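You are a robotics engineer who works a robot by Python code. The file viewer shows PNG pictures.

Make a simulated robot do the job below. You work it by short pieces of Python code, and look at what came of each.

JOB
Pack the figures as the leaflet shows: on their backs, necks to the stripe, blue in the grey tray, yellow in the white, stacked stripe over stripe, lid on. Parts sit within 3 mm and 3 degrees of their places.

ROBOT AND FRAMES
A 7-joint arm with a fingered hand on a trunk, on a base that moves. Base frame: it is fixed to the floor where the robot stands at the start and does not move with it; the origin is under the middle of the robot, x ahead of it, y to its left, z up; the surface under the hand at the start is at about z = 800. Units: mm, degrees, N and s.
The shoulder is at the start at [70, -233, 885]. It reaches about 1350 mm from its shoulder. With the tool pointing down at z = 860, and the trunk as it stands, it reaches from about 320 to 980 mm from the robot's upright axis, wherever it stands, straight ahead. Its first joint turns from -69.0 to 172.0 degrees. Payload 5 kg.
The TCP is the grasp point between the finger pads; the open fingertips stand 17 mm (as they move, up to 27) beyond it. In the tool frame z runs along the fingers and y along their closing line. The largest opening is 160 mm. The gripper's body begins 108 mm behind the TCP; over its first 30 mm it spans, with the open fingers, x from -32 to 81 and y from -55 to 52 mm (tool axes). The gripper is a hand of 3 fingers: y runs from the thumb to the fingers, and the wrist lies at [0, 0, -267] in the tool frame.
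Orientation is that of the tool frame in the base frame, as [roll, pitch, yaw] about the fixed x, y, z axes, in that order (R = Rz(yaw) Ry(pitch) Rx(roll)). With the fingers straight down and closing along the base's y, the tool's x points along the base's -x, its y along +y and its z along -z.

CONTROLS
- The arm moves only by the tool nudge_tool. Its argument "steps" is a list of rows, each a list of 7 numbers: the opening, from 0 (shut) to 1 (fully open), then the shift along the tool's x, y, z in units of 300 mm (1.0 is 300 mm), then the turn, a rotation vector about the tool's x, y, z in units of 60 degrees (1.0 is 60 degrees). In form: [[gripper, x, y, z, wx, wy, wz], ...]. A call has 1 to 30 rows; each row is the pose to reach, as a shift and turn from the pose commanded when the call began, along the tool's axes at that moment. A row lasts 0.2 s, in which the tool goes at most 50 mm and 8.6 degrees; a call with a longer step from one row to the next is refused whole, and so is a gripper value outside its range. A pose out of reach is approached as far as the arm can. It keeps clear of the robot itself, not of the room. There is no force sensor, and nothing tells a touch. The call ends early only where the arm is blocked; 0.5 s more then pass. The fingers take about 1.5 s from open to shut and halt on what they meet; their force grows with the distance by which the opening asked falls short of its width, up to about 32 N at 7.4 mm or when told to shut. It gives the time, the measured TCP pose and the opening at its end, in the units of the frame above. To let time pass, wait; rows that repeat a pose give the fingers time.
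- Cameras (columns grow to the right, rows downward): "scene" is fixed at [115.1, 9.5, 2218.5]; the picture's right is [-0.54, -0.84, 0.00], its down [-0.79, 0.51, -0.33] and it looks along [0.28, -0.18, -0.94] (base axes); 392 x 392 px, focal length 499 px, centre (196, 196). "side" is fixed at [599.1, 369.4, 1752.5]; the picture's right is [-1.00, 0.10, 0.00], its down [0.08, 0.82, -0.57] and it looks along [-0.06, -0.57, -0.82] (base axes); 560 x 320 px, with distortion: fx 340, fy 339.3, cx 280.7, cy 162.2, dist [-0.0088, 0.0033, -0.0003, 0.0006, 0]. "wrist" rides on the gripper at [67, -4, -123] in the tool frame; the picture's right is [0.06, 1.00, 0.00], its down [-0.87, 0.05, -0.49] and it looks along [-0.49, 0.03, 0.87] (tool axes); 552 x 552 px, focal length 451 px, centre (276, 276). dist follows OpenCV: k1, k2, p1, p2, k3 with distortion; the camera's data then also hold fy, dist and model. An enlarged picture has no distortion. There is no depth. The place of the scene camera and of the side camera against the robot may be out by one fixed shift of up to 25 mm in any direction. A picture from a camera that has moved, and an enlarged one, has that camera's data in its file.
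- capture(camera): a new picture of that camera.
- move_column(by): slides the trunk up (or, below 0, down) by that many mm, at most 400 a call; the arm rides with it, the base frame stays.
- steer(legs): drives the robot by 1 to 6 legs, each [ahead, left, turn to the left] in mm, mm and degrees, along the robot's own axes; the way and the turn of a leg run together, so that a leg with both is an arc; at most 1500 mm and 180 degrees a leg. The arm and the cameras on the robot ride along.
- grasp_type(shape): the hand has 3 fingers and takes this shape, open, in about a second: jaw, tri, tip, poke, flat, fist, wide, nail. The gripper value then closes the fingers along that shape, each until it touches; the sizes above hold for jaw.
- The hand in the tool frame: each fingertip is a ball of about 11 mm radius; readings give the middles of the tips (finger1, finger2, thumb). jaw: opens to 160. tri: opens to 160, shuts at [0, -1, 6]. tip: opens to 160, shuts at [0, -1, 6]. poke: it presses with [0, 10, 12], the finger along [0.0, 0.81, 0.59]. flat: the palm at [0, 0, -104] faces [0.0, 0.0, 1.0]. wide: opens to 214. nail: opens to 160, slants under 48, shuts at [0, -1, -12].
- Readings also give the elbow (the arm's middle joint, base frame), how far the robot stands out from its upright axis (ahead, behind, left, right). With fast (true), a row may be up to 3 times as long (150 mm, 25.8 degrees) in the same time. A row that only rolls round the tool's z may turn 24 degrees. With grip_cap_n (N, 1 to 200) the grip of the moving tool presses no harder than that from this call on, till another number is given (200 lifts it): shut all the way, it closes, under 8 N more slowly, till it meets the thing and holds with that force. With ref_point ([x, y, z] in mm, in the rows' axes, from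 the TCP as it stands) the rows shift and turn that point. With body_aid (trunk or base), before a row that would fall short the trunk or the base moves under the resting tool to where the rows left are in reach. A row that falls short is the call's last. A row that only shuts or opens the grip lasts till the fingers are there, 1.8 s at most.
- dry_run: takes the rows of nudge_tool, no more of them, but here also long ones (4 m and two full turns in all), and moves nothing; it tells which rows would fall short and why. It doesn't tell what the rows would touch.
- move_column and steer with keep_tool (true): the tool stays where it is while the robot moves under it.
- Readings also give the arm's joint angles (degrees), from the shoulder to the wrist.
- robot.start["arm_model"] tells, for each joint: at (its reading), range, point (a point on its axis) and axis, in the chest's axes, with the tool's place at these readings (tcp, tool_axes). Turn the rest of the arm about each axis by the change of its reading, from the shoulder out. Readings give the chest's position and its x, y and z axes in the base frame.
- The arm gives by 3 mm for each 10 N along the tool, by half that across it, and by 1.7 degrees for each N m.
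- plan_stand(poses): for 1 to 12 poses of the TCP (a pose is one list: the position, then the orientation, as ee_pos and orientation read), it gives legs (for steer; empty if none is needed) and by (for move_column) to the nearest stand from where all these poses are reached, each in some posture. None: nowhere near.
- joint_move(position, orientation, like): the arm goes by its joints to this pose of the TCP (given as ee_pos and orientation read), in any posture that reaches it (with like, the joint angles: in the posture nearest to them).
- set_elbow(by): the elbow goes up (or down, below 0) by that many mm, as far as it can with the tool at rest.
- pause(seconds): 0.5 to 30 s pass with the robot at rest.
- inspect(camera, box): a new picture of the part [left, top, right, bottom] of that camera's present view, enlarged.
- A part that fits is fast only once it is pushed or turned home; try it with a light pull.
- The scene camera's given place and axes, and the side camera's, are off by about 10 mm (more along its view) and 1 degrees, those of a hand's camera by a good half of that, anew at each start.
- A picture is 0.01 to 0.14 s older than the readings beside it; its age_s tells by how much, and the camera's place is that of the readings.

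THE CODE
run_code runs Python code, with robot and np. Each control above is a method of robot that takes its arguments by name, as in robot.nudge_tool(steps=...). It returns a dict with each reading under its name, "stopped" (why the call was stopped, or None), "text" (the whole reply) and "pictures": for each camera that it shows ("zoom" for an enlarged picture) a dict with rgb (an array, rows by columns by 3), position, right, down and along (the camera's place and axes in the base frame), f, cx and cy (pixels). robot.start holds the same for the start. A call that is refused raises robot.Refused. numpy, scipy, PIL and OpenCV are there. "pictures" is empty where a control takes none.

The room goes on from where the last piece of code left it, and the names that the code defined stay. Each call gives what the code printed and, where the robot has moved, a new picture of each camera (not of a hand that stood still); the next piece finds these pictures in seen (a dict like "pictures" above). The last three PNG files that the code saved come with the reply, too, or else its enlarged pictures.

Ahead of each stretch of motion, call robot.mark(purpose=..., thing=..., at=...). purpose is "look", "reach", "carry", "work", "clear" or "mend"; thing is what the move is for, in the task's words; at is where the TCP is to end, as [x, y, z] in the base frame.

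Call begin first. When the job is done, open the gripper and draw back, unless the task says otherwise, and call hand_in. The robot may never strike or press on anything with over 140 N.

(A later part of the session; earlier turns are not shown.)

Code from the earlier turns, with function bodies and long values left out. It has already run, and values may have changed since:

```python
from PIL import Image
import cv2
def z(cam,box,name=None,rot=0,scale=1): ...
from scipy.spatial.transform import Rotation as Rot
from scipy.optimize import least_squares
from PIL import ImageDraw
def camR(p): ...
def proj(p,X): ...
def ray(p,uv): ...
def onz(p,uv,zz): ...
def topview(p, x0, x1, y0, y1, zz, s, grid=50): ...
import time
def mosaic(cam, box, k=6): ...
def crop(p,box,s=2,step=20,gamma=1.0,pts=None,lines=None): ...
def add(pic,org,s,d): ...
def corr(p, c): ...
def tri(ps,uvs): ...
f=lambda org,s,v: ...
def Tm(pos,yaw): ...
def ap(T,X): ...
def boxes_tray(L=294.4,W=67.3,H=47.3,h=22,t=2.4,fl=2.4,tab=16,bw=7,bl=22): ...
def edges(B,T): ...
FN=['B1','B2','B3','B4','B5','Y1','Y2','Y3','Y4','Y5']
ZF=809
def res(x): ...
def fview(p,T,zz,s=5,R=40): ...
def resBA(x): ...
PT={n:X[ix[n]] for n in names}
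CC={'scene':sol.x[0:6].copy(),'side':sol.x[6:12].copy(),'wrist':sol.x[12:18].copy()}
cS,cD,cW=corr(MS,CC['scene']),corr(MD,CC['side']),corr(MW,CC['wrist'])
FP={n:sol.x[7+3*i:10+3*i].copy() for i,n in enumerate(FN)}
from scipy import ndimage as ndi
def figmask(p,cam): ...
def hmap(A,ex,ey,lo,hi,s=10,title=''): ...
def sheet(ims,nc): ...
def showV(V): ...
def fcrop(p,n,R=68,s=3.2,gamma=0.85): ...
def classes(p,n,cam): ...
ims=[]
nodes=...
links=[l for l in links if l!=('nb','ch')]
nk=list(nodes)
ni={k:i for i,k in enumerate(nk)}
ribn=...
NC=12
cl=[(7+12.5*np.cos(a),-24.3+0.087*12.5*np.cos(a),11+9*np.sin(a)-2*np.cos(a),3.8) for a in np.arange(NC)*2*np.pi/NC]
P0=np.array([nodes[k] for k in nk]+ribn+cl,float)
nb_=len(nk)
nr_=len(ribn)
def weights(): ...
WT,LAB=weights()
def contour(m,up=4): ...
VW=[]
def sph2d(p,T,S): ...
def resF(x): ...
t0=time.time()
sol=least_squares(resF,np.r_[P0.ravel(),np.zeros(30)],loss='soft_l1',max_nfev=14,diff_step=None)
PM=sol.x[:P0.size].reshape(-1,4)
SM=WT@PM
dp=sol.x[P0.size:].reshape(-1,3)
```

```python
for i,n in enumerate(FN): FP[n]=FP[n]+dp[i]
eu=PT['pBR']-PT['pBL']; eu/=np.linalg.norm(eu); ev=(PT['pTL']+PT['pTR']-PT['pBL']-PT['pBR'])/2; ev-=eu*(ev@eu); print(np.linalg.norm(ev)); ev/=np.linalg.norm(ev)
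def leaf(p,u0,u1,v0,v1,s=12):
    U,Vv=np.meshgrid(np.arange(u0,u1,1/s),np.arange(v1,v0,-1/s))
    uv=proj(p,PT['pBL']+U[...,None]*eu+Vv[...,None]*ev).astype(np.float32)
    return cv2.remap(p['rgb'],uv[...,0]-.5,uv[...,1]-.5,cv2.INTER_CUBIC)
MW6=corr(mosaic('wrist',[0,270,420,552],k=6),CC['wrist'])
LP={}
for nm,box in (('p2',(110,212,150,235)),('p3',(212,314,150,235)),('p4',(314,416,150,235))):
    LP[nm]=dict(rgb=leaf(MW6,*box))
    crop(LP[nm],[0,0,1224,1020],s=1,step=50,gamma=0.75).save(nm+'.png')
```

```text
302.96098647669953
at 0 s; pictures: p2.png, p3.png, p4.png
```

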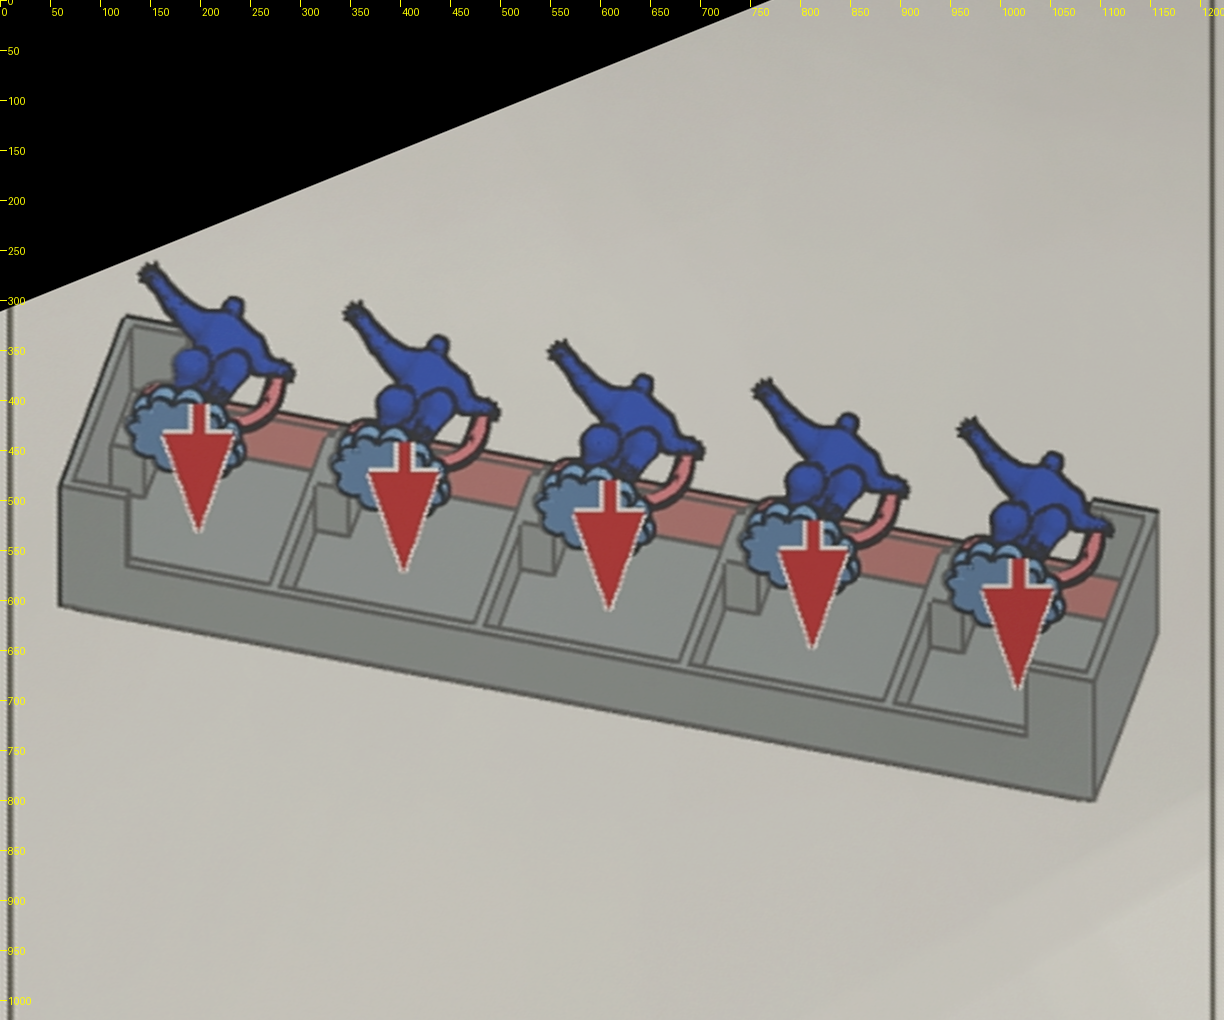

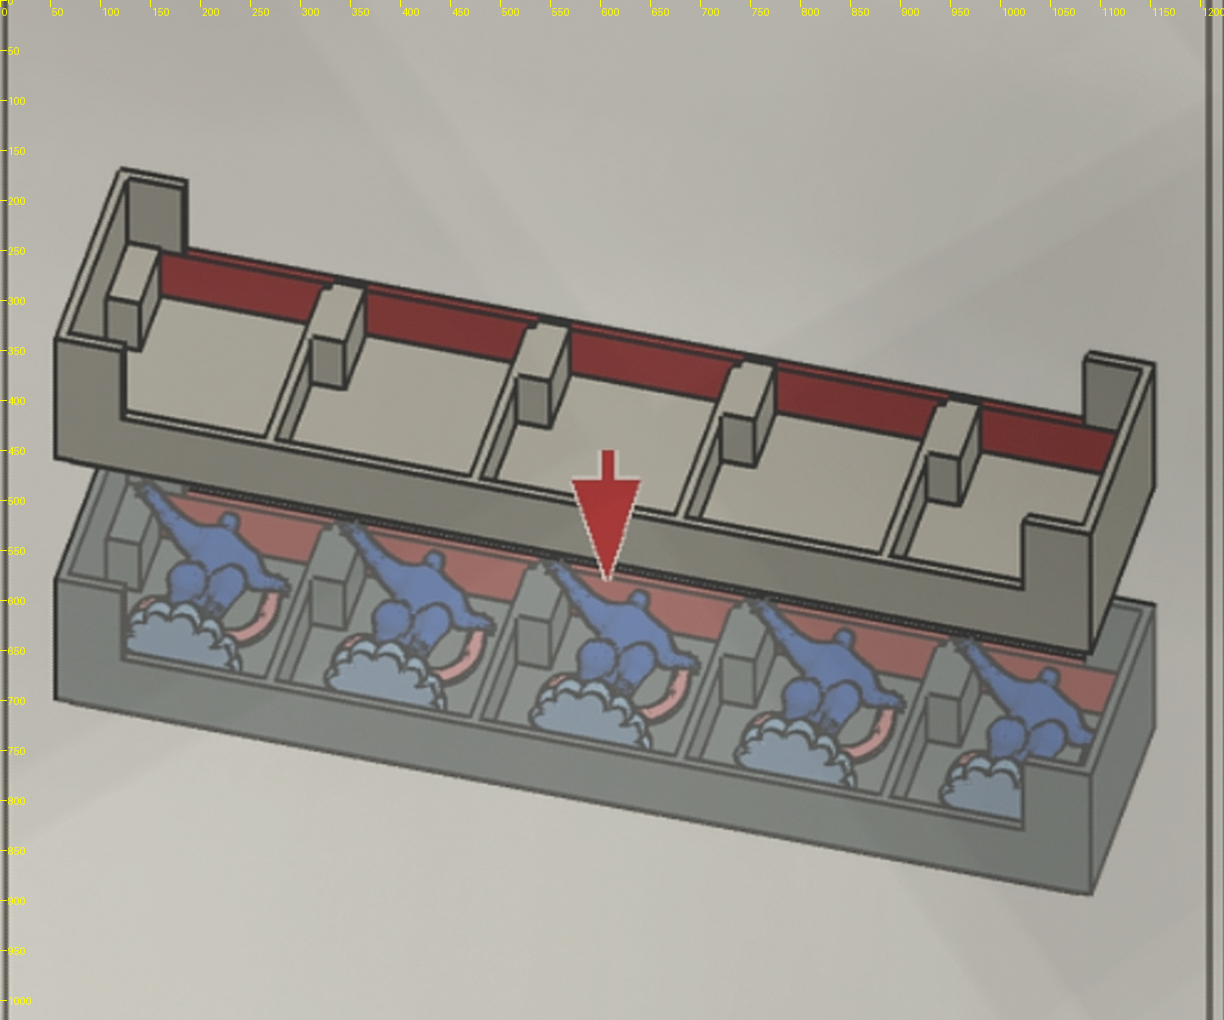

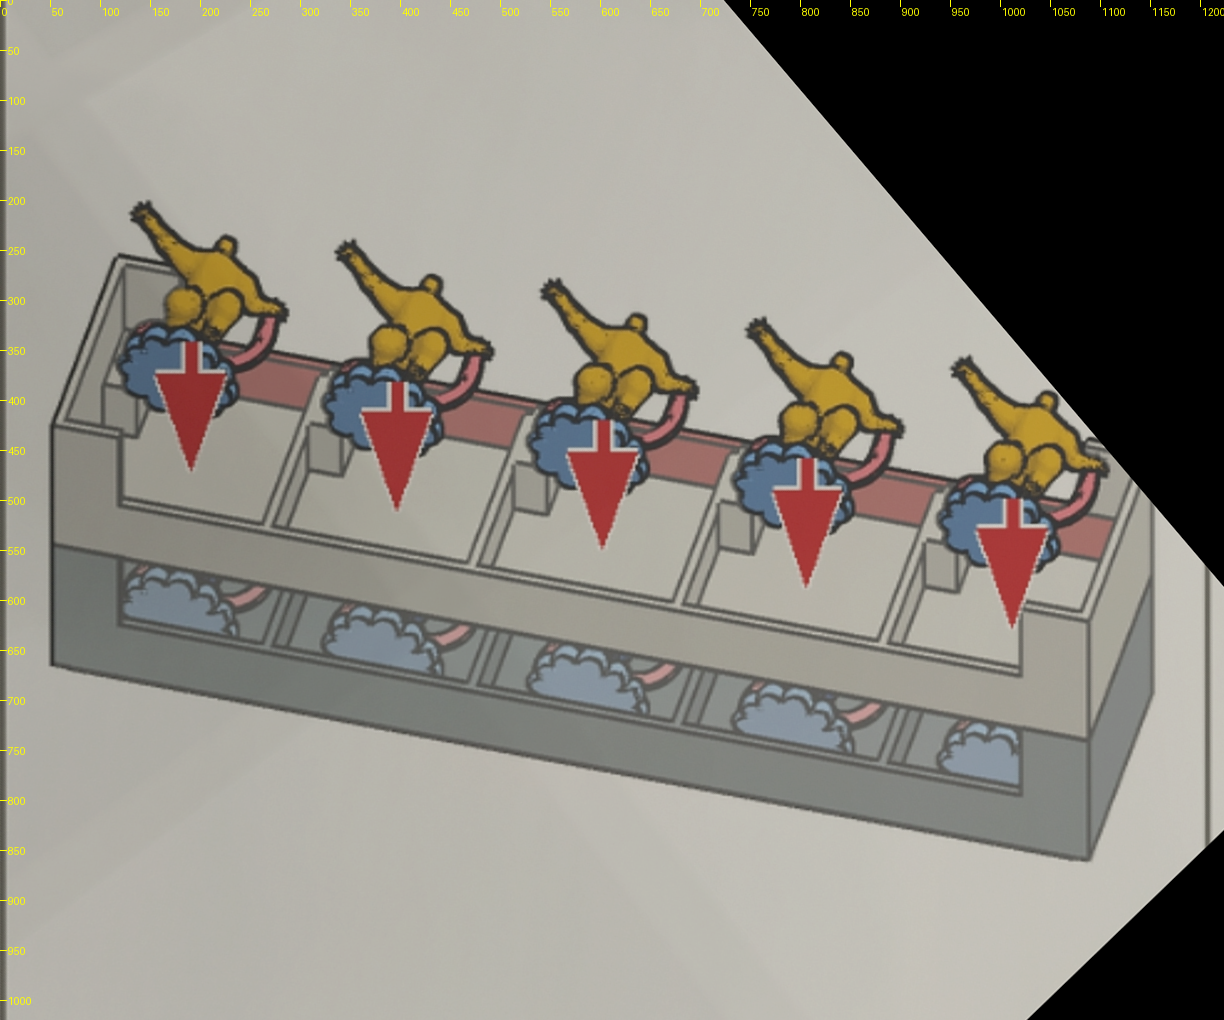

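```python
A3=np.array([[3.521,0.666],[0.958,-2.526],[0,-2.564]]); O3=np.array([55.5,699.5])-np.array([-147.1,-33.6,0])@A3
pitch=(294.2-2.5)/5
def lp3(x,S,k): return ap(Tm([x[0]+(k-2)*pitch,x[1],x[3]],x[2]),S)@A3+O3
im=cv2.GaussianBlur(LP['p3']['rgb'].astype(np.float32),(0,0),1.5)
bodym=(im[...,2]-im[...,0]>25)&(im[...,2]-im[...,1]>28)
ribm=(im[...,0]-im[...,2]>22)&(im[...,0]>135)
kp={'lh':[(146,491),(349,529),(553,568),(758,606),(964,645)],'nt':[(230,523),(435,561),(639,599),(845,638),(1050,676)],'sh':[(280,586),(484,625),(689,663),(895,702),None],'lk':[(186,578),(392,617),(597,655),(801,693),(1007,732)],'rk':[(229,580),(433,619),(638,657),(843,696),(1048,735)]}
def r3(x):
    r=[]
    for k,v in kp.items():
        for i,q in enumerate(v):
            if q: r+=list(lp3(x,PM[ni[k],:3],i)-q)
    r.append((x[3]-7.2)*100)
    return r
s3=least_squares(r3,[0,2,-5,7]); print(s3.x,np.std(s3.fun))
sc=np.linalg.norm(A3[:,0])
I=crop(LP['p3'],[280,480,930,830],s=2.2,step=0,gamma=0.75); d=ImageDraw.Draw(I)
for k in (1,3):
    for q,r,l in zip(lp3(s3.x,SM[:,:3],k),SM[:,3]*sc,LAB):
        u,v=(q-[280,480])*2.2; r*=2.2; d.ellipse([u-r,v-r,u+r,v+r],outline=['yellow','red','cyan'][l])
I.save('a.png')
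Sp=ap(Tm([s3.x[0],s3.x[1],s3.x[3]],s3.x[2]),SM[:,:3]); print((Sp-SM[:,3:]).min(0),(Sp+SM[:,3:]).max(0))
for yw in (-8,-6,-5,-4,-2,0):
    Sp=ap(Tm([0,0,0],yw),SM[:,:3]); lo,hi=(Sp-SM[:,3:]).min(0),(Sp+SM[:,3:]).max(0); print(yw,hi-lo,(hi+lo)/2)
```

```text
[-1.13  2.39 -7.24  7.2 ] 1.755740346181747
[-23.11 -27.07   2.3 ] [21.88 27.91 34.45]
-8 [44.93 54.88 32.15] [ 0.74 -1.97 11.18]
-6 [45.06 55.22 32.15] [ 0.15 -2.02 11.18]
-5 [45.1  55.39 32.15] [-0.14 -2.06 11.18]
-4 [45.19 55.55 32.15] [-0.4  -2.1  11.18]
-2 [46.41 55.82 32.15] [-0.39 -2.18 11.18]
0 [47.79 56.03 32.15] [-0.27 -2.26 11.18]
at 0 s; pictures: a.png
```

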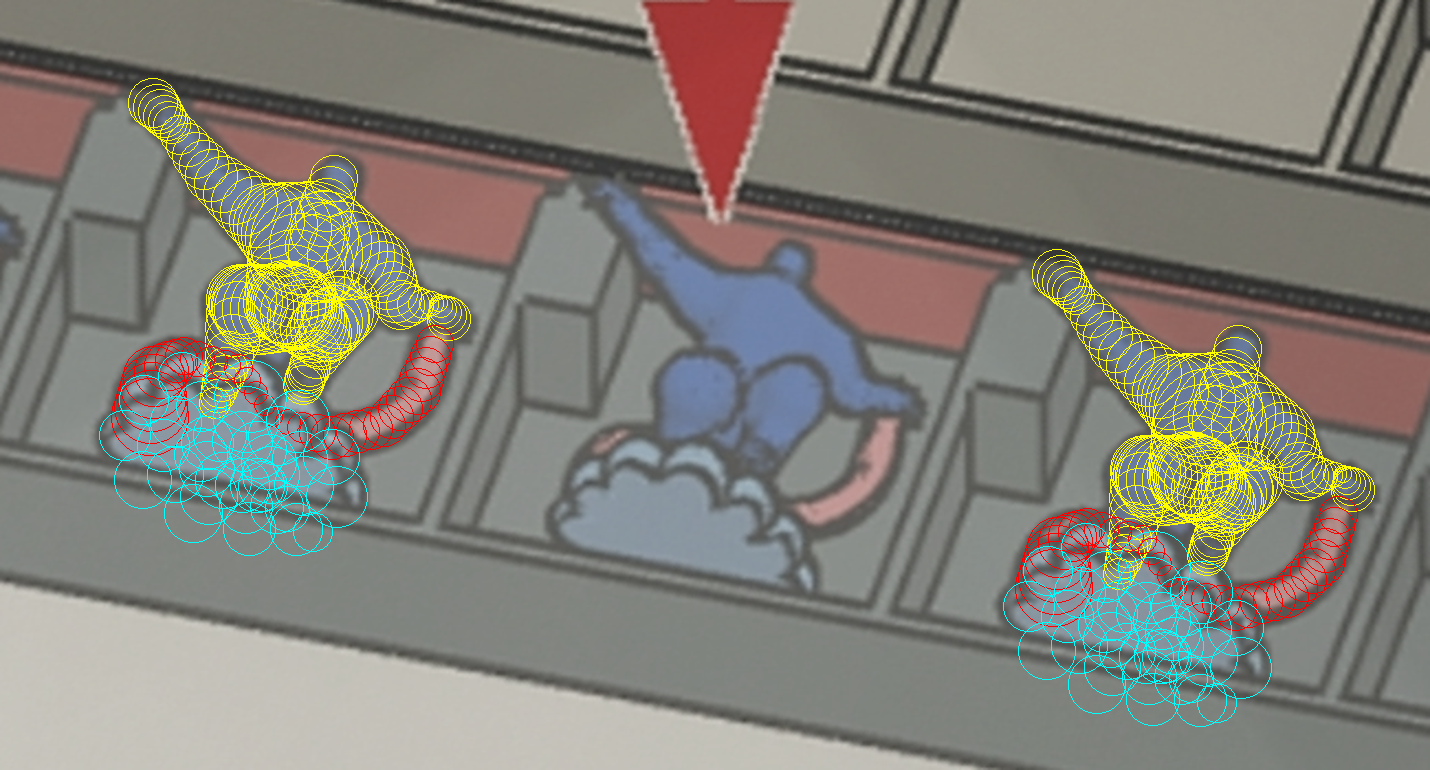

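```python
NOM=np.array([-0.8,2.3,7.1,-6.5])
SP=np.c_[ap(Tm(NOM[:3],NOM[3]),SM[:,:3]),SM[:,3]]   # figure spheres in pocket frame
def boxes_tray(L=294.2,W=67.3,H=47.2,h=20.5,t=2.5,fl=2.4,tab=16,bw=8,bl=21.5):
    B=[[-L/2,L/2,-W/2,W/2,0,fl],[-L/2,-L/2+t,-W/2,W/2,0,H],[L/2-t,L/2,-W/2,W/2,0,H],[-L/2,L/2,-W/2,-W/2+t,0,h],[-L/2,L/2,W/2-t,W/2,0,h]]
    for sx in(-1,1):
        for sy in(-1,1): B.append(sorted([sx*(L/2-t),sx*(L/2-t-tab)])+sorted([sy*W/2,sy*(W/2-t)])+[h,H])
    p=(L-t)/5
    for i in range(5):
        x=-L/2+i*p
        if i: B.append([x,x+t,-W/2+t,W/2-t,0,h])
        B.append([x+t,x+t+bw,W/2-t-bl,W/2-t,0,h])
    return np.array(B)
BT=boxes_tray()
def pboxes(k):
    B=BT.copy(); B[:,:2]-=(k-2)*pitch
    return B[(B[:,0]<75)&(B[:,1]>-75)]
def dbox(P,B):
    lo,hi=B[:,0::2],B[:,1::2]; d=np.maximum(lo-P[...,None,:],P[...,None,:]-hi)
    return (np.linalg.norm(np.maximum(d,0),axis=-1)+np.minimum(d.max(-1),0)).min(-1)
def handR(psi,al,be):
    # psi: direction of tool y (thumb->fingers) from +y; al: about tool y; be: about tool x
    return Rot.from_euler('z',psi,degrees=True).as_matrix()@np.diag([-1,1,-1.])@Rot.from_euler('XY',[be,al],degrees=True).as_matrix()
RT=11
def contacts(Rm,a,b,S=None):
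    # a,b arrays: TCP tool-x and tool-z coordinate. returns ball y, contact point, normal (tool axes, pocket origin)
    S=SP if S is None else S
    Q=S[:,:3]@Rm; r=S[:,3]; out=[]
    for x0,z0,sg in((15,6,1),(-15,6,1),(0,5,-1)):
        dx=(a+x0)[:,None]-Q[:,0]; dz=np.minimum((b+z0)[:,None]-Q[:,2],0)
        h2=(RT+r)**2-dx**2-dz**2; h=np.sqrt(np.maximum(h2,0))
        y=np.where(h2>0,sg*Q[:,1]+h,-99); j=y.argmax(1); i=np.arange(len(a))
        n=np.stack([dx[i,j],sg*h[i,j],dz[i,j]],-1)/(RT+r[j])[:,None]
        out.append((sg*y[i,j],Q[j]+n*r[j][:,None],n,j))
    return out
def ang(u,v): return np.degrees(np.arccos(np.clip((u*v).sum(-1)/np.linalg.norm(u,axis=-1)/np.linalg.norm(v,axis=-1),-1,1)))
def fric2(cf,ct):
    d=cf[1]-ct[1]; return np.maximum(ang(d,cf[2]),ang(-d,ct[2]))
def fric3(c1,c2,ct):
    best=np.full(len(ct[0]),180.)
    for t in (0.15,0.3,0.4,0.5,0.6,0.7,0.85):
        m=c1[1]*t+c2[1]*(1-t); d=m-ct[1]; at=ang(-d,ct[2]); dn=d/np.linalg.norm(d,axis=-1,keepdims=True); e=c1[1]-c2[1]; e/=np.linalg.norm(e,axis=-1,keepdims=True)+1e-9
        for s in (-.3,-.2,-.1,0,.1,.2,.3):
            best=np.minimum(best,np.maximum(at,np.maximum(ang(dn*t+s*e,c1[2]),ang(dn*(1-t)-s*e,c2[2]))))
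    return best
def evalg(psi,al,be,a,b,S=None):
    Rm=handR(psi,al,be); c1,c2,ct=contacts(Rm,a,b,S)
    yf=np.maximum(c1[0],c2[0]); ok=(yf>-90)&(ct[0]<90)&(yf-ct[0]>26)
    f2=np.where(c1[0]>c2[0],fric2(c1,ct),fric2(c2,ct)); gap=np.abs(c1[0]-c2[0])
    f3=np.where(np.minimum(c1[0],c2[0])>-90,fric3(c1,c2,ct),180)
    return Rm,yf,ct[0],np.where(ok,f2,180),np.where(ok,f3,180),gap,(c1,c2,ct)
def fingerpts(Rm,a,b,yf,yt,op=3):
    P=[]
    for x0,z0,y,sg in((15,6,yf,1),(-15,6,yf,1),(0,5,yt,-1)):
        for o in (0,op):
            for dz,dy in((0,0),(8,0),(16,0),(24,0),(33,6)):
                P.append(np.stack([a+x0,y+sg*(o+dy),b+z0-dz],-1))
    return np.stack(P,1)@Rm.T
t0=time.time(); RES=[]
aa,hh=np.meshgrid(np.arange(-26,26.1,2),np.arange(20,40.1,2)); aa=aa.ravel(); hh=hh.ravel()
PB={k:pboxes(k) for k in (0,2,4)}
for psi in range(0,360,10):
  for al in (-30,-20,-10,0,10,20,30):
    for be in (-15,0,15):
        Rm=handR(psi,al,be); bb=-hh-6
        Rm,yf,yt,f2,f3,gap,_=evalg(psi,al,be,aa,bb)
        q=np.where(gap<3,np.minimum(f2,f3),f2); i=np.where(q<36)[0]
        if not len(i): continue
        P=fingerpts(Rm,aa[i],bb[i],yf[i],yt[i]); dr=[]
        for k in (0,2,4):
            dd=np.full(len(i),99.)
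            for drop in (12,9,6,4,2,0):
                dd=np.where(dbox(P+[0,0,drop],PB[k]).min(1)>RT,drop,dd)
            dr.append(dd)
        RES.append(np.c_[np.full(len(i),psi),np.full(len(i),al),np.full(len(i),be),aa[i],bb[i],f2[i],f3[i],gap[i],yf[i]-yt[i]-22,np.array(dr).T])
RES=np.vstack(RES); print(time.time()-t0,len(RES))
for k in range(3):
    for dmax in (0,2,4,6,9):
        R_=RES[RES[:,9+k]<=dmax]; q=np.where(R_[:,7]<3,np.minimum(R_[:,5],R_[:,6]),R_[:,5])
        print('pocket',2*k,'drop',dmax,len(R_)); print(R_[np.argsort(q)[:5]].round(0))
```

```text
26.009865045547485 25859
pocket 0 drop 0 4
[[320.   0.   0. -24. -36.  31. 180. 120.  27.   0.   0.  99.]
 [250.   0.   0.  -4. -38.  34.  34.  10.  23.   0.   0.  99.]
 [ 10. -20. -15. -22. -40.  34. 180. 114.  22.   0.   0.  99.]
 [  0. -20. -15. -20. -42.  36. 180. 112.  19.   0.   0.  99.]]
pocket 0 drop 2 44
[[310.  10.   0.   6. -38.  29.  56.   1.  17.   2.   2.  99.]
 [310.  20.   0.  14. -38.  29. 180. 121.  17.   2.   2.  99.]
 [ 10. -10. -15. -16. -42.  30. 180. 114.  22.   2.   2.  99.]
 [300.  20.   0.  14. -38.  30. 180. 122.  16.   2.   2.  99.]
 [240.  20.   0.   8. -42.  31.  61.  52.  22.   2.   2.  99.]]
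pocket 0 drop 4 95
[[270. -30.   0. -26. -32.  24.  73.  15.  17.   4.   4.  99.]
 [270. -20.   0. -24. -32.  25.  56.   8.  18.   4.   4.  99.]
 [240.  20.   0.   6. -40.  26.  69.  19.  23.   4.   4.  99.]
 [320.  20.   0.  14. -36.  26.  70.  10.  18.   4.   4.  99.]
 [280. -20.   0. -22. -34.  26.  70.  10.  18.   4.   4.  99.]]
pocket 0 drop 6 172
[[310.  30.   0.  18. -34.  16. 180. 122.  19.   6.   6.  99.]
 [310.  20.   0.  12. -36.  19.  63.   8.  19.   6.   6.  99.]
 [310.  30.   0.  16. -36.  20. 180. 121.  18.   6.   6.  99.]
 [310.  30.   0.  20. -34.  22. 180. 122.  17.   6.   6.  99.]
 [310.  30.   0.  18. -36.  22. 180. 121.  18.   6.   6.  99.]]
pocket 0 drop 9 396
[[310.  30.   0.  16. -34.  12. 180. 121.  19.   9.   9.  99.]
 [  0.   0.   0. -16. -28.  14. 180. 138.  54.   9.   9.  99.]
 [  0.   0.   0. -14. -28.  15.  35.  56.  54.   9.   9.  99.]
 [350. -10.   0. -14. -28.  16.  17.  31.  53.   9.   9.  99.]
 [310.  30.   0.  18. -34.  16. 180. 122.  19.   6.   6.  99.]]
pocket 2 drop 0 446
[[210.   0.   0.  -4. -38.  10.  40.   2.  51.  99.   0.  99.]
 [ 30.   0.   0.  18. -38.  11. 180. 140.  51.  99.   0.   0.]
 [ 10.   0.   0.   6. -38.  11.  66.   7.  51.  99.   0.  99.]
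 [ 30. -10.   0.  14. -40.  13. 180. 141.  51.  99.   0.   0.]
 [210.  10.   0.   2. -40.  13.  51.  15.  51.  99.   0.  99.]]
pocket 2 drop 2 1058
[[ 30. -10.   0.  14. -38.   9. 180. 141.  51.  99.   2.   2.]
 [210.   0.   0.  -4. -38.  10.  40.   2.  51.  99.   0.  99.]
 [ 30.   0.   0.  18. -38.  11. 180. 140.  51.  99.   0.   0.]
 [ 10.   0.   0.   6. -38.  11.  66.   7.  51.  99.   0.  99.]
 [ 30.   0.   0.  20. -36.  12. 180. 141.  51.  99.   2.   2.]]
pocket 2 drop 4 1897
[[ 30. -10.   0.  14. -38.   9. 180. 141.  51.  99.   2.   2.]
 [210.   0.   0.  -4. -38.  10.  40.   2.  51.  99.   0.  99.]
 [ 30.  10.   0.  24. -34.  11. 180. 140.  51.  99.   4.  12.]
 [ 30.   0.   0.  18. -38.  11. 180. 140.  51.  99.   0.   0.]
 [ 30. -20.   0.   8. -40.  11.  69.  51.  51.  99.   4.   4.]]
pocket 2 drop 6 3111
[[ 30.  10.   0.  24. -32.   7. 180. 140.  51.  99.   6.   6.]
 [ 30. -10.   0.  14. -38.   9. 180. 141.  51.  99.   2.   2.]
 [210.   0.   0.  -4. -38.  10.  40.   2.  51.  99.   0.  99.]
 [120.   0.   0.   4. -32.  10.   8.  20.  35.  99.   6.  99.]
 [ 30.  10.   0.  24. -34.  11. 180. 140.  51.  99.   4.  12.]]
pocket 2 drop 9 5857
[[310.  30.   0.  16. -32.   6.  64.   9.  19.  99.   9.  99.]
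 [ 30.  10.   0.  24. -30.   7. 180. 140.  51.  99.   9.   9.]
 [ 30.  10.   0.  24. -32.   7. 180. 140.  51.  99.   6.   6.]
 [310.  20.   0.  12. -32.   8.  48.   2.  19.  99.   9.  99.]
 [270. -20.   0. -20. -30.   9.  43.   3.  19.  99.   9.  99.]]
pocket 4 drop 0 66
[[ 30.   0.   0.  18. -38.  11. 180. 140.  51.  99.   0.   0.]
 [ 30. -10.   0.  14. -40.  13. 180. 141.  51.  99.   0.   0.]
 [190.  10.   0. -16. -40.  14. 180. 135.  51.  99.   0.   0.]
 [190.   0.   0. -22. -38.  16. 180. 135.  51.  99.   0.   0.]
 [ 30.   0.   0.  20. -38.  16. 180. 141.  51.  99.   0.   0.]]
pocket 4 drop 2 114
[[ 30. -10.   0.  14. -38.   9. 180. 141.  51.  99.   2.   2.]
 [ 30.   0.   0.  18. -38.  11. 180. 140.  51.  99.   0.   0.]
 [ 30.   0.   0.  20. -36.  12. 180. 141.  51.  99.   2.   2.]
 [ 30. -10.   0.  14. -40.  13. 180. 141.  51.  99.   0.   0.]
 [190.  10.   0. -16. -38.  13. 180. 135.  51.  99.   2.   2.]]
pocket 4 drop 4 191
[[ 30. -10.   0.  14. -38.   9. 180. 141.  51.  99.   2.   2.]
 [ 30.   0.   0.  18. -38.  11. 180. 140.  51.  99.   0.   0.]
 [ 30. -20.   0.   8. -40.  11.  69.  51.  51.  99.   4.   4.]
 [ 30.   0.   0.  20. -34.  11. 180. 141.  51.  99.   4.   4.]
 [ 30.   0.   0.  20. -36.  12. 180. 141.  51.  99.   2.   2.]]
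pocket 4 drop 6 311
[[ 30.  10.   0.  24. -32.   7. 180. 140.  51.  99.   6.   6.]
 [ 30. -10.   0.  14. -38.   9. 180. 141.  51.  99.   2.   2.]
 [ 30.   0.   0.  18. -38.  11. 180. 140.  51.  99.   0.   0.]
 [ 30. -20.   0.   8. -40.  11.  69.  51.  51.  99.   4.   4.]
 [ 30.   0.   0.  20. -34.  11. 180. 141.  51.  99.   4.   4.]]
pocket 4 drop 9 538
[[ 30.  10.   0.  24. -30.   7. 180. 140.  51.  99.   9.   9.]
 [ 30.  10.   0.  24. -32.   7. 180. 140.  51.  99.   6.   6.]
 [ 30. -10.   0.  14. -38.   9. 180. 141.  51.  99.   2.   2.]
 [180.   0.   0. -22. -30.  10. 180. 137.  50.  99.   9.   9.]
 [180.   0.   0. -22. -28.  10. 180. 137.  50.  99.   9.   9.]]
at 0 s; pictures: none, as the robot has not moved
```

```python
t0=time.time(); RES=[]
av,hv=np.arange(-30,30.1,1.25),np.arange(14,42.1,1.25)
aa,hh=np.meshgrid(av,hv); sh=aa.shape; aa=aa.ravel(); hh=hh.ravel()
for psi in range(0,360,5):
  for al in (-45,-30,-15,0,15,30,45):
    for be in (-15,0,15):
        bb=-hh-6
        Rm,yf,yt,f2,f3,gap,_=evalg(psi,al,be,aa,bb)
        mx=lambda v: ndi.maximum_filter(v.reshape(sh),size=3,mode='nearest').ravel()
        r2,r3_,rg=mx(f2),mx(f3),mx(gap)
        i=np.where((r2<42)|((r3_<42)&(gap<4)))[0]
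        if not len(i): continue
        P=fingerpts(Rm,aa[i],bb[i],yf[i],yt[i],op=2); dr=[]
        for k in (0,2,4):
            dd=np.full(len(i),99.); todo=np.arange(len(i))
            for drop in (14,12,10,8,6,4,2,0):
                okk=dbox(P[todo]+[0,0,drop],PB[k]).min(1)>RT; todo=todo[okk]; dd[todo]=drop
                if not len(todo): break
            dr.append(dd)
        RES.append(np.c_[np.full(len(i),psi),np.full(len(i),al),np.full(len(i),be),aa[i],bb[i],f2[i],f3[i],gap[i],yf[i]-yt[i]-22,np.array(dr).T,r2[i],r3_[i],rg[i]])
RES=np.vstack(RES); print(time.time()-t0,len(RES))
def best(R_,q,n=4):
    o=[]; 
    for r in R_[np.argsort(q)]:
        if all(abs((r[0]-s[0]+180)%360-180)>25 or abs(r[8]-s[8])>8 for s in o): o.append(r)
        if len(o)>=n: break
    for r in o: print('   ',' '.join('%6.1f'%v for v in r))
print('psi al be a b f2 f3 gap w d0 d2 d4 r2 r3 rgap')
for k in range(3):
    for dmax in (0,2,4,6,8,12):
        R_=RES[RES[:,9+k]<=dmax]
        print('pocket',2*k,'drop',dmax,'two'); best(R_,R_[:,12],2)
        R_=R_[(R_[:,7]<2)&(R_[:,13]<45)]; print('  three'); best(R_,R_[:,13],3)
```

```text
)
code21:42: RuntimeWarning: invalid value encountered in divide
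  m=c1[1]*t+c2[1]*(1-t); d=m-ct[1]; at=ang(-d,ct[2]); dn=d/np.linalg.norm(d,axis=-1,keepdims=True); e=c1[1]-c2[1]; e/=np.linalg.norm(e,axis=-1,keepdims=True)+1e-9
65.86390137672424 179912
psi al be a b f2 f3 gap w d0 d2 d4 r2 r3 rgap
pocket 0 drop 0 two
     245.0    0.0    0.0   -5.0  -38.8   31.6   35.0   10.0   22.5    0.0    0.0   99.0   38.7   43.4   11.4
     300.0   30.0  -15.0   22.5  -28.8   31.8   43.4   18.4   13.4    0.0    0.0   99.0   39.4   70.7   20.1
  three
pocket 0 drop 2 two
     305.0   15.0    0.0   11.2  -37.5   27.1   64.5   11.4   16.9    2.0    2.0   99.0   33.3   82.3   17.1
     270.0  -15.0    0.0  -17.5  -36.2   29.0   60.4    3.8   16.7    2.0    2.0   99.0   34.8   69.9    6.2
  three
pocket 0 drop 4 two
     310.0   15.0    0.0   10.0  -36.2   21.1   55.7    4.8   18.3    4.0    4.0   99.0   27.2   75.8   11.9
      65.0  -30.0  -15.0  -22.5  -31.2   23.3  180.0  120.0   16.1    4.0    4.0   99.0   28.7  180.0  120.2
  three
     130.0    0.0  -15.0   15.0  -37.5   59.2   30.0    1.9   18.8    4.0    4.0   99.0   65.0   38.3    3.8
     240.0  -15.0    0.0  -18.8  -33.8   51.0   30.2    1.0   15.8    4.0    4.0   99.0   56.3   39.5    2.2
pocket 0 drop 6 two
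     275.0  -30.0    0.0  -25.0  -30.0   16.1   59.7   12.8   18.6    6.0    6.0   99.0   22.3   76.8   15.7
     310.0   15.0    0.0   10.0  -35.0   16.6   50.9    3.3   18.7    6.0    6.0   99.0   22.8   90.7    7.8
  three
     130.0    0.0  -15.0   15.0  -37.5   59.2   30.0    1.9   18.8    4.0    4.0   99.0   65.0   38.3    3.8
     240.0  -15.0    0.0  -18.8  -33.8   51.0   30.2    1.0   15.8    4.0    4.0   99.0   56.3   39.5    2.2
       5.0   15.0  -15.0    1.2  -40.0   47.9   35.1    0.9   22.5    6.0    6.0   99.0   53.7   40.7    3.0
pocket 0 drop 8 two
     305.0   30.0    0.0   16.2  -32.5    8.7   68.7   11.7   19.3    8.0    8.0   99.0   14.2  180.0  122.2
       5.0    0.0    0.0  -17.5  -28.8   13.8  180.0  137.1   53.7    8.0    8.0   99.0   20.6  180.0  137.5
  three
       5.0   15.0  -15.0    0.0  -38.8   33.4   32.7    0.9   23.1    8.0    8.0   99.0   47.9   35.1    3.9
     125.0    0.0  -15.0   16.2  -33.8   65.7   28.8    0.9   19.3    8.0    8.0   99.0   66.7   36.3    2.9
     240.0  -15.0    0.0  -18.8  -33.8   51.0   30.2    1.0   15.8    4.0    4.0   99.0   56.3   39.5    2.2
pocket 0 drop 12 two
       5.0    0.0    0.0  -17.5  -25.0    5.3  180.0  137.4   54.4   12.0   12.0   99.0   10.4  180.0  137.6
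     275.0  -45.0    0.0  -30.0  -21.2    6.1   73.7   16.6   19.4   12.0   12.0   99.0   10.9   83.1   20.1
  three
     125.0  -15.0  -15.0    8.8  -35.0   57.2   26.2    1.8   20.2   10.0   10.0   99.0   72.2   34.8    4.2
       5.0   15.0  -15.0    0.0  -38.8   33.4   32.7    0.9   23.1    8.0    8.0   99.0   47.9   35.1    3.9
     250.0  -15.0   15.0  -20.0  -32.5   51.7   27.2    1.9   18.9   12.0   12.0   99.0   58.4   38.1    4.4
pocket 2 drop 0 two
     185.0    0.0    0.0  -20.0  -37.5   12.5  180.0  136.0   51.1   99.0    0.0    0.0   19.4  180.0  136.0
       5.0    0.0    0.0    5.0  -37.5   14.3   73.4    6.6   51.1   99.0    0.0   99.0   21.5   84.6   11.9
  three
     100.0    0.0    0.0    2.5  -38.8   90.3   35.9    0.8   25.7   99.0    0.0   99.0   91.2   42.0    3.6
pocket 2 drop 2 two
       5.0    0.0    0.0    5.0  -36.2   12.1   62.6    4.3   51.2   99.0    2.0   99.0   18.7   78.1    8.8
     185.0    0.0    0.0  -20.0  -37.5   12.5  180.0  136.0   51.1   99.0    0.0    0.0   19.4  180.0  136.0
  three
     100.0    0.0    0.0    1.2  -36.2   82.0   25.4    1.5   28.5   99.0    2.0   99.0   90.2   30.8    4.0
      75.0  -15.0    0.0    8.8  -42.5   31.6   31.1    1.9   20.5   99.0    2.0   99.0   38.2   37.6    3.3
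     255.0    0.0    0.0  -13.8  -36.2   57.6   34.1    1.5   17.3   99.0    2.0   99.0   63.6   41.0    2.6
pocket 2 drop 4 two
       5.0    0.0    0.0    5.0  -36.2   12.1   62.6    4.3   51.2   99.0    2.0   99.0   18.7   78.1    8.8
     185.0    0.0    0.0  -20.0  -37.5   12.5  180.0  136.0   51.1   99.0    0.0    0.0   19.4  180.0  136.0
  three
     100.0    0.0    0.0    1.2  -33.8   81.8   16.4    0.8   29.4   99.0    4.0   99.0   81.9   21.7    2.8
      15.0   15.0    0.0   12.5  -33.8   29.5   29.7    1.9   53.6   99.0    4.0   99.0   35.4   36.6    3.0
      75.0  -15.0    0.0    8.8  -42.5   31.6   31.1    1.9   20.5   99.0    2.0   99.0   38.2   37.6    3.3
pocket 2 drop 6 two
      45.0   15.0    0.0   -3.8  -32.5   11.0   13.7   13.6   44.0   99.0    6.0   99.0   16.5   20.7   14.8
     245.0   30.0    0.0   30.0  -27.5   13.9  180.0  124.9   43.7   99.0    6.0   99.0   16.8  180.0  125.0
  three
     100.0    0.0    0.0    1.2  -33.8   81.8   16.4    0.8   29.4   99.0    4.0   99.0   81.9   21.7    2.8
      15.0   15.0    0.0   12.5  -32.5   29.1   24.0    1.4   53.7   99.0    6.0   99.0   34.3   30.6    2.4
     240.0  -15.0    0.0  -18.8  -32.5   50.6   28.7    1.3   16.4   99.0    6.0   99.0   57.1   37.6    2.8
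pocket 2 drop 8 two
     245.0   30.0    0.0   30.0  -25.0   11.9  180.0  125.0   43.7   99.0    8.0   99.0   12.1  180.0  125.0
      65.0   45.0  -15.0   20.0  -27.5    6.8   40.1   32.7   44.2   99.0    8.0   99.0   12.2   48.5   35.9
  three
      15.0   15.0    0.0   11.2  -30.0   24.4   16.5    1.2   54.5   99.0    8.0   99.0   29.1   21.4    2.0
     100.0    0.0    0.0    1.2  -33.8   81.8   16.4    0.8   29.4   99.0    4.0   99.0   81.9   21.7    2.8
     285.0   15.0    0.0   -6.2  -36.2   57.7   24.2    0.4   27.8   99.0    8.0   99.0   58.3   29.4    1.2
pocket 2 drop 12 two
       5.0    0.0    0.0  -16.2  -25.0    2.5  180.0  137.2   54.4   99.0   12.0   99.0    8.3  180.0  137.4
     275.0  -45.0    0.0  -30.0  -20.0    6.2   65.4   14.7   19.5   14.0   12.0   99.0    8.6   73.7   16.6
  three
      15.0   15.0    0.0   10.0  -26.2   19.8    7.0    1.4   55.1   99.0   12.0   99.0   24.4   11.3    1.9
     100.0   15.0    0.0    8.8  -28.8   72.4    9.6    1.8   31.2   99.0   12.0   99.0   79.1   13.1    3.6
     180.0    0.0    0.0    1.2  -25.0   17.9    8.7    0.4   54.5   99.0   12.0   99.0   23.6   13.6    0.8
pocket 4 drop 0 two
     185.0    0.0    0.0  -20.0  -37.5   12.5  180.0  136.0   51.1   99.0    0.0    0.0   19.4  180.0  136.0
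      30.0    0.0    0.0   20.0  -37.5   14.3  180.0  140.8   51.1   99.0    0.0    0.0   22.3  180.0  140.9
  three
pocket 4 drop 2 two
      30.0    0.0    0.0   20.0  -36.2   12.0  180.0  140.8   51.2   99.0    2.0    2.0   19.2  180.0  140.9
     185.0    0.0    0.0  -20.0  -37.5   12.5  180.0  136.0   51.1   99.0    0.0    0.0   19.4  180.0  136.0
  three
pocket 4 drop 4 two
      30.0    0.0    0.0   20.0  -36.2   12.0  180.0  140.8   51.2   99.0    2.0    2.0   19.2  180.0  140.9
     185.0    0.0    0.0  -20.0  -37.5   12.5  180.0  136.0   51.1   99.0    0.0    0.0   19.4  180.0  136.0
  three
pocket 4 drop 6 two
      30.0   15.0    0.0   27.5  -30.0   12.6  180.0  140.7   51.1   99.0    6.0    6.0   18.6  180.0  140.8
     180.0    0.0    0.0  -22.5  -31.2   11.7  180.0  136.6   50.0   99.0    6.0    6.0   18.7  180.0  136.6
  three
      10.0    0.0    0.0    8.8  -32.5   37.0   26.1    0.8   50.8   99.0    6.0    6.0   49.7   36.2    2.3
pocket 4 drop 8 two
     180.0  -15.0    0.0  -30.0  -26.2   16.0  180.0  136.6   50.0   99.0    8.0    8.0   16.0  180.0  136.6
      30.0   15.0    0.0   27.5  -28.8   12.6  180.0  140.7   51.1   99.0    8.0    8.0   18.1  180.0  140.8
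  three
      10.0    0.0    0.0    7.5  -30.0   24.8   18.8    1.1   52.2   99.0    8.0    8.0   31.8   24.9    2.2
pocket 4 drop 12 two
     180.0  -15.0    0.0  -28.8  -26.2   11.0  180.0  136.6   50.2   99.0    8.0    8.0   16.0  180.0  136.6
      10.0    0.0    0.0    6.2  -26.2    4.0   12.7    1.1   52.9   99.0   12.0   12.0   16.9   19.5    1.8
  three
      10.0    0.0    0.0    6.2  -26.2    4.0   12.7    1.1   52.9   99.0   12.0   12.0   16.9   19.5    1.8
at 0 s; pictures: none, as the robot has not moved
```

```python
def drawg(psi,al,be,a,b,k,drop=0,s=5.5):
    Rm,yf,yt,f2,f3,gap,cs=evalg(psi,al,be,np.array([a],float),np.array([b],float))
    I=Image.new('RGB',(660,660),'white'); d=ImageDraw.Draw(I); P=lambda q:(330+q[0]*s,330-q[1]*s)
    for bx in pboxes(k)[1:]: d.rectangle([P((bx[0],bx[3])),P((bx[1],bx[2]))],fill='black' if bx[5]>30 else None,outline='gray')
    for q in SP[np.argsort(SP[:,2]+SP[:,3])]:
        c=tuple(int(v) for v in cv2.applyColorMap(np.uint8([[np.clip((q[2]+q[3])/36*255,0,255)]]),cv2.COLORMAP_TURBO)[0,0,::-1])
        d.ellipse([P((q[0]-q[3],q[1]+q[3])),P((q[0]+q[3],q[1]-q[3]))],fill=c)
    for (x0,z0,y),c in zip(((15,6,yf),(-15,6,yf),(0,5,yt)),cs):
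        q=Rm@[a+x0,y[0],b+z0]; d.ellipse([P((q[0]-11,q[1]+11)),P((q[0]+11,q[1]-11))],outline='blue',width=2); d.text(P(q),'z%.1f'%q[2],fill='black')
        if abs(c[0][0])<90:
            cp=Rm@c[1][0]; n=Rm@c[2][0]; d.line([P(cp),P(cp+n*8)],fill='magenta',width=3); d.text(P(cp+n*4),'el%.0f'%np.degrees(np.arcsin(n[2])),fill='black')
    d.text((5,5),f'{psi,al,be,a,b} f2 {f2[0]:.0f} f3 {f3[0]:.0f} gap {gap[0]:.1f} w {yf[0]-yt[0]-22:.1f}',fill='red')
    return I
sheet([drawg(100,0,0,1.2,-33.8,2),drawg(15,15,0,12.5,-33.8,2),drawg(5,0,0,5,-36.2,2),drawg(185,0,0,-20,-37.5,4)],2).save('a.png')
sheet([drawg(310,15,0,10,-36.2,0),drawg(270,-15,0,-17.5,-36.2,0),drawg(5,0,0,-17.5,-28.8,0),drawg(10,0,0,7.5,-30,4)],2).save('b.png')
AM=robot.start['arm_model']; Q0=np.array(AM['at']); JP=np.array(AM['point']); JA=np.array(AM['axis']); JA/=np.linalg.norm(JA,axis=1)[:,None]; JR=np.array(AM['range'])
def FK(q,chest=None):
    R=np.eye(3);t=np.zeros(3); pts=[];axs=[]
    for i in range(7):
        pts.append(R@JP[i]+t); axs.append(R@JA[i])
        Ri=Rot.from_rotvec(JA[i]*np.radians(q[i]-Q0[i])).as_matrix(); t=t+R@(JP[i]-Ri@JP[i]); R=R@Ri
    p=R@np.array(AM['tcp'])+t; Rt=R@np.array(AM['tool_axes']).T; pts=np.array(pts)
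    if chest is not None: p=ap(chest,p); Rt=chest[:3,:3]@Rt; pts=ap(chest,pts)
    return p,Rt,pts
def IK(p,Rt,q0,chest,wq=0.02):
    def r(q):
        pp,RR,_=FK(q,chest); return np.r_[pp-p,Rot.from_matrix(RR@Rt.T).as_rotvec()*300,(q-q0)*wq]
    s=least_squares(r,np.clip(q0,JR[:,0]+1.1,JR[:,1]-1.1),bounds=(JR[:,0]+1,JR[:,1]-1)); return s.x,np.linalg.norm(s.fun[:6])
CH=Tm([2.1,-3,883.2],0)
print(FK(Q0,CH)[0])
Rz=lambda a: Rot.from_euler('z',a,degrees=True).as_matrix()
DOWN=np.diag([-1,1,-1.])
for hd in (0,-45):
  for nm,p in (('figs',[400,-460,830]),('p0',[782,79,835]),('p4',[618,-89,835])):
    q=Q0.copy(); q,e=IK(np.array(p),Rz(hd)@DOWN,q,Tm([2,-3,883],hd)); print(hd,nm,q.round(0),round(e,1),FK(q,Tm([2,-3,883],hd))[2][3].round(0))
```

```text
[ 638.1 -258.6 1085. ]
0 figs [ 169.   58. -146.  138.  -83.   38.   61.] 80.5 [ 160. -695. 1194.]
0 p0 [ 134.    5. -122.   86.  -66.   46.   78.] 0.0 [ 487. -253. 1261.]
0 p4 [ 146.   26. -124.  118.  -61.   41.   87.] 0.0 [ 378. -450. 1302.]
-45 figs [ 144.   23. -121.  118.  -60.   40.   92.] 0.0 [ -16. -576. 1304.]
-45 p0 [134. -22. -97.  79. -54.  40. 118.] 97.5 [ 322. -300. 1231.]
-45 p4 [136. -13. -99.  92. -65.  44. 112.] 0.0 [ 269. -360. 1271.]
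at 0 s; pictures: a.png, b.png
```

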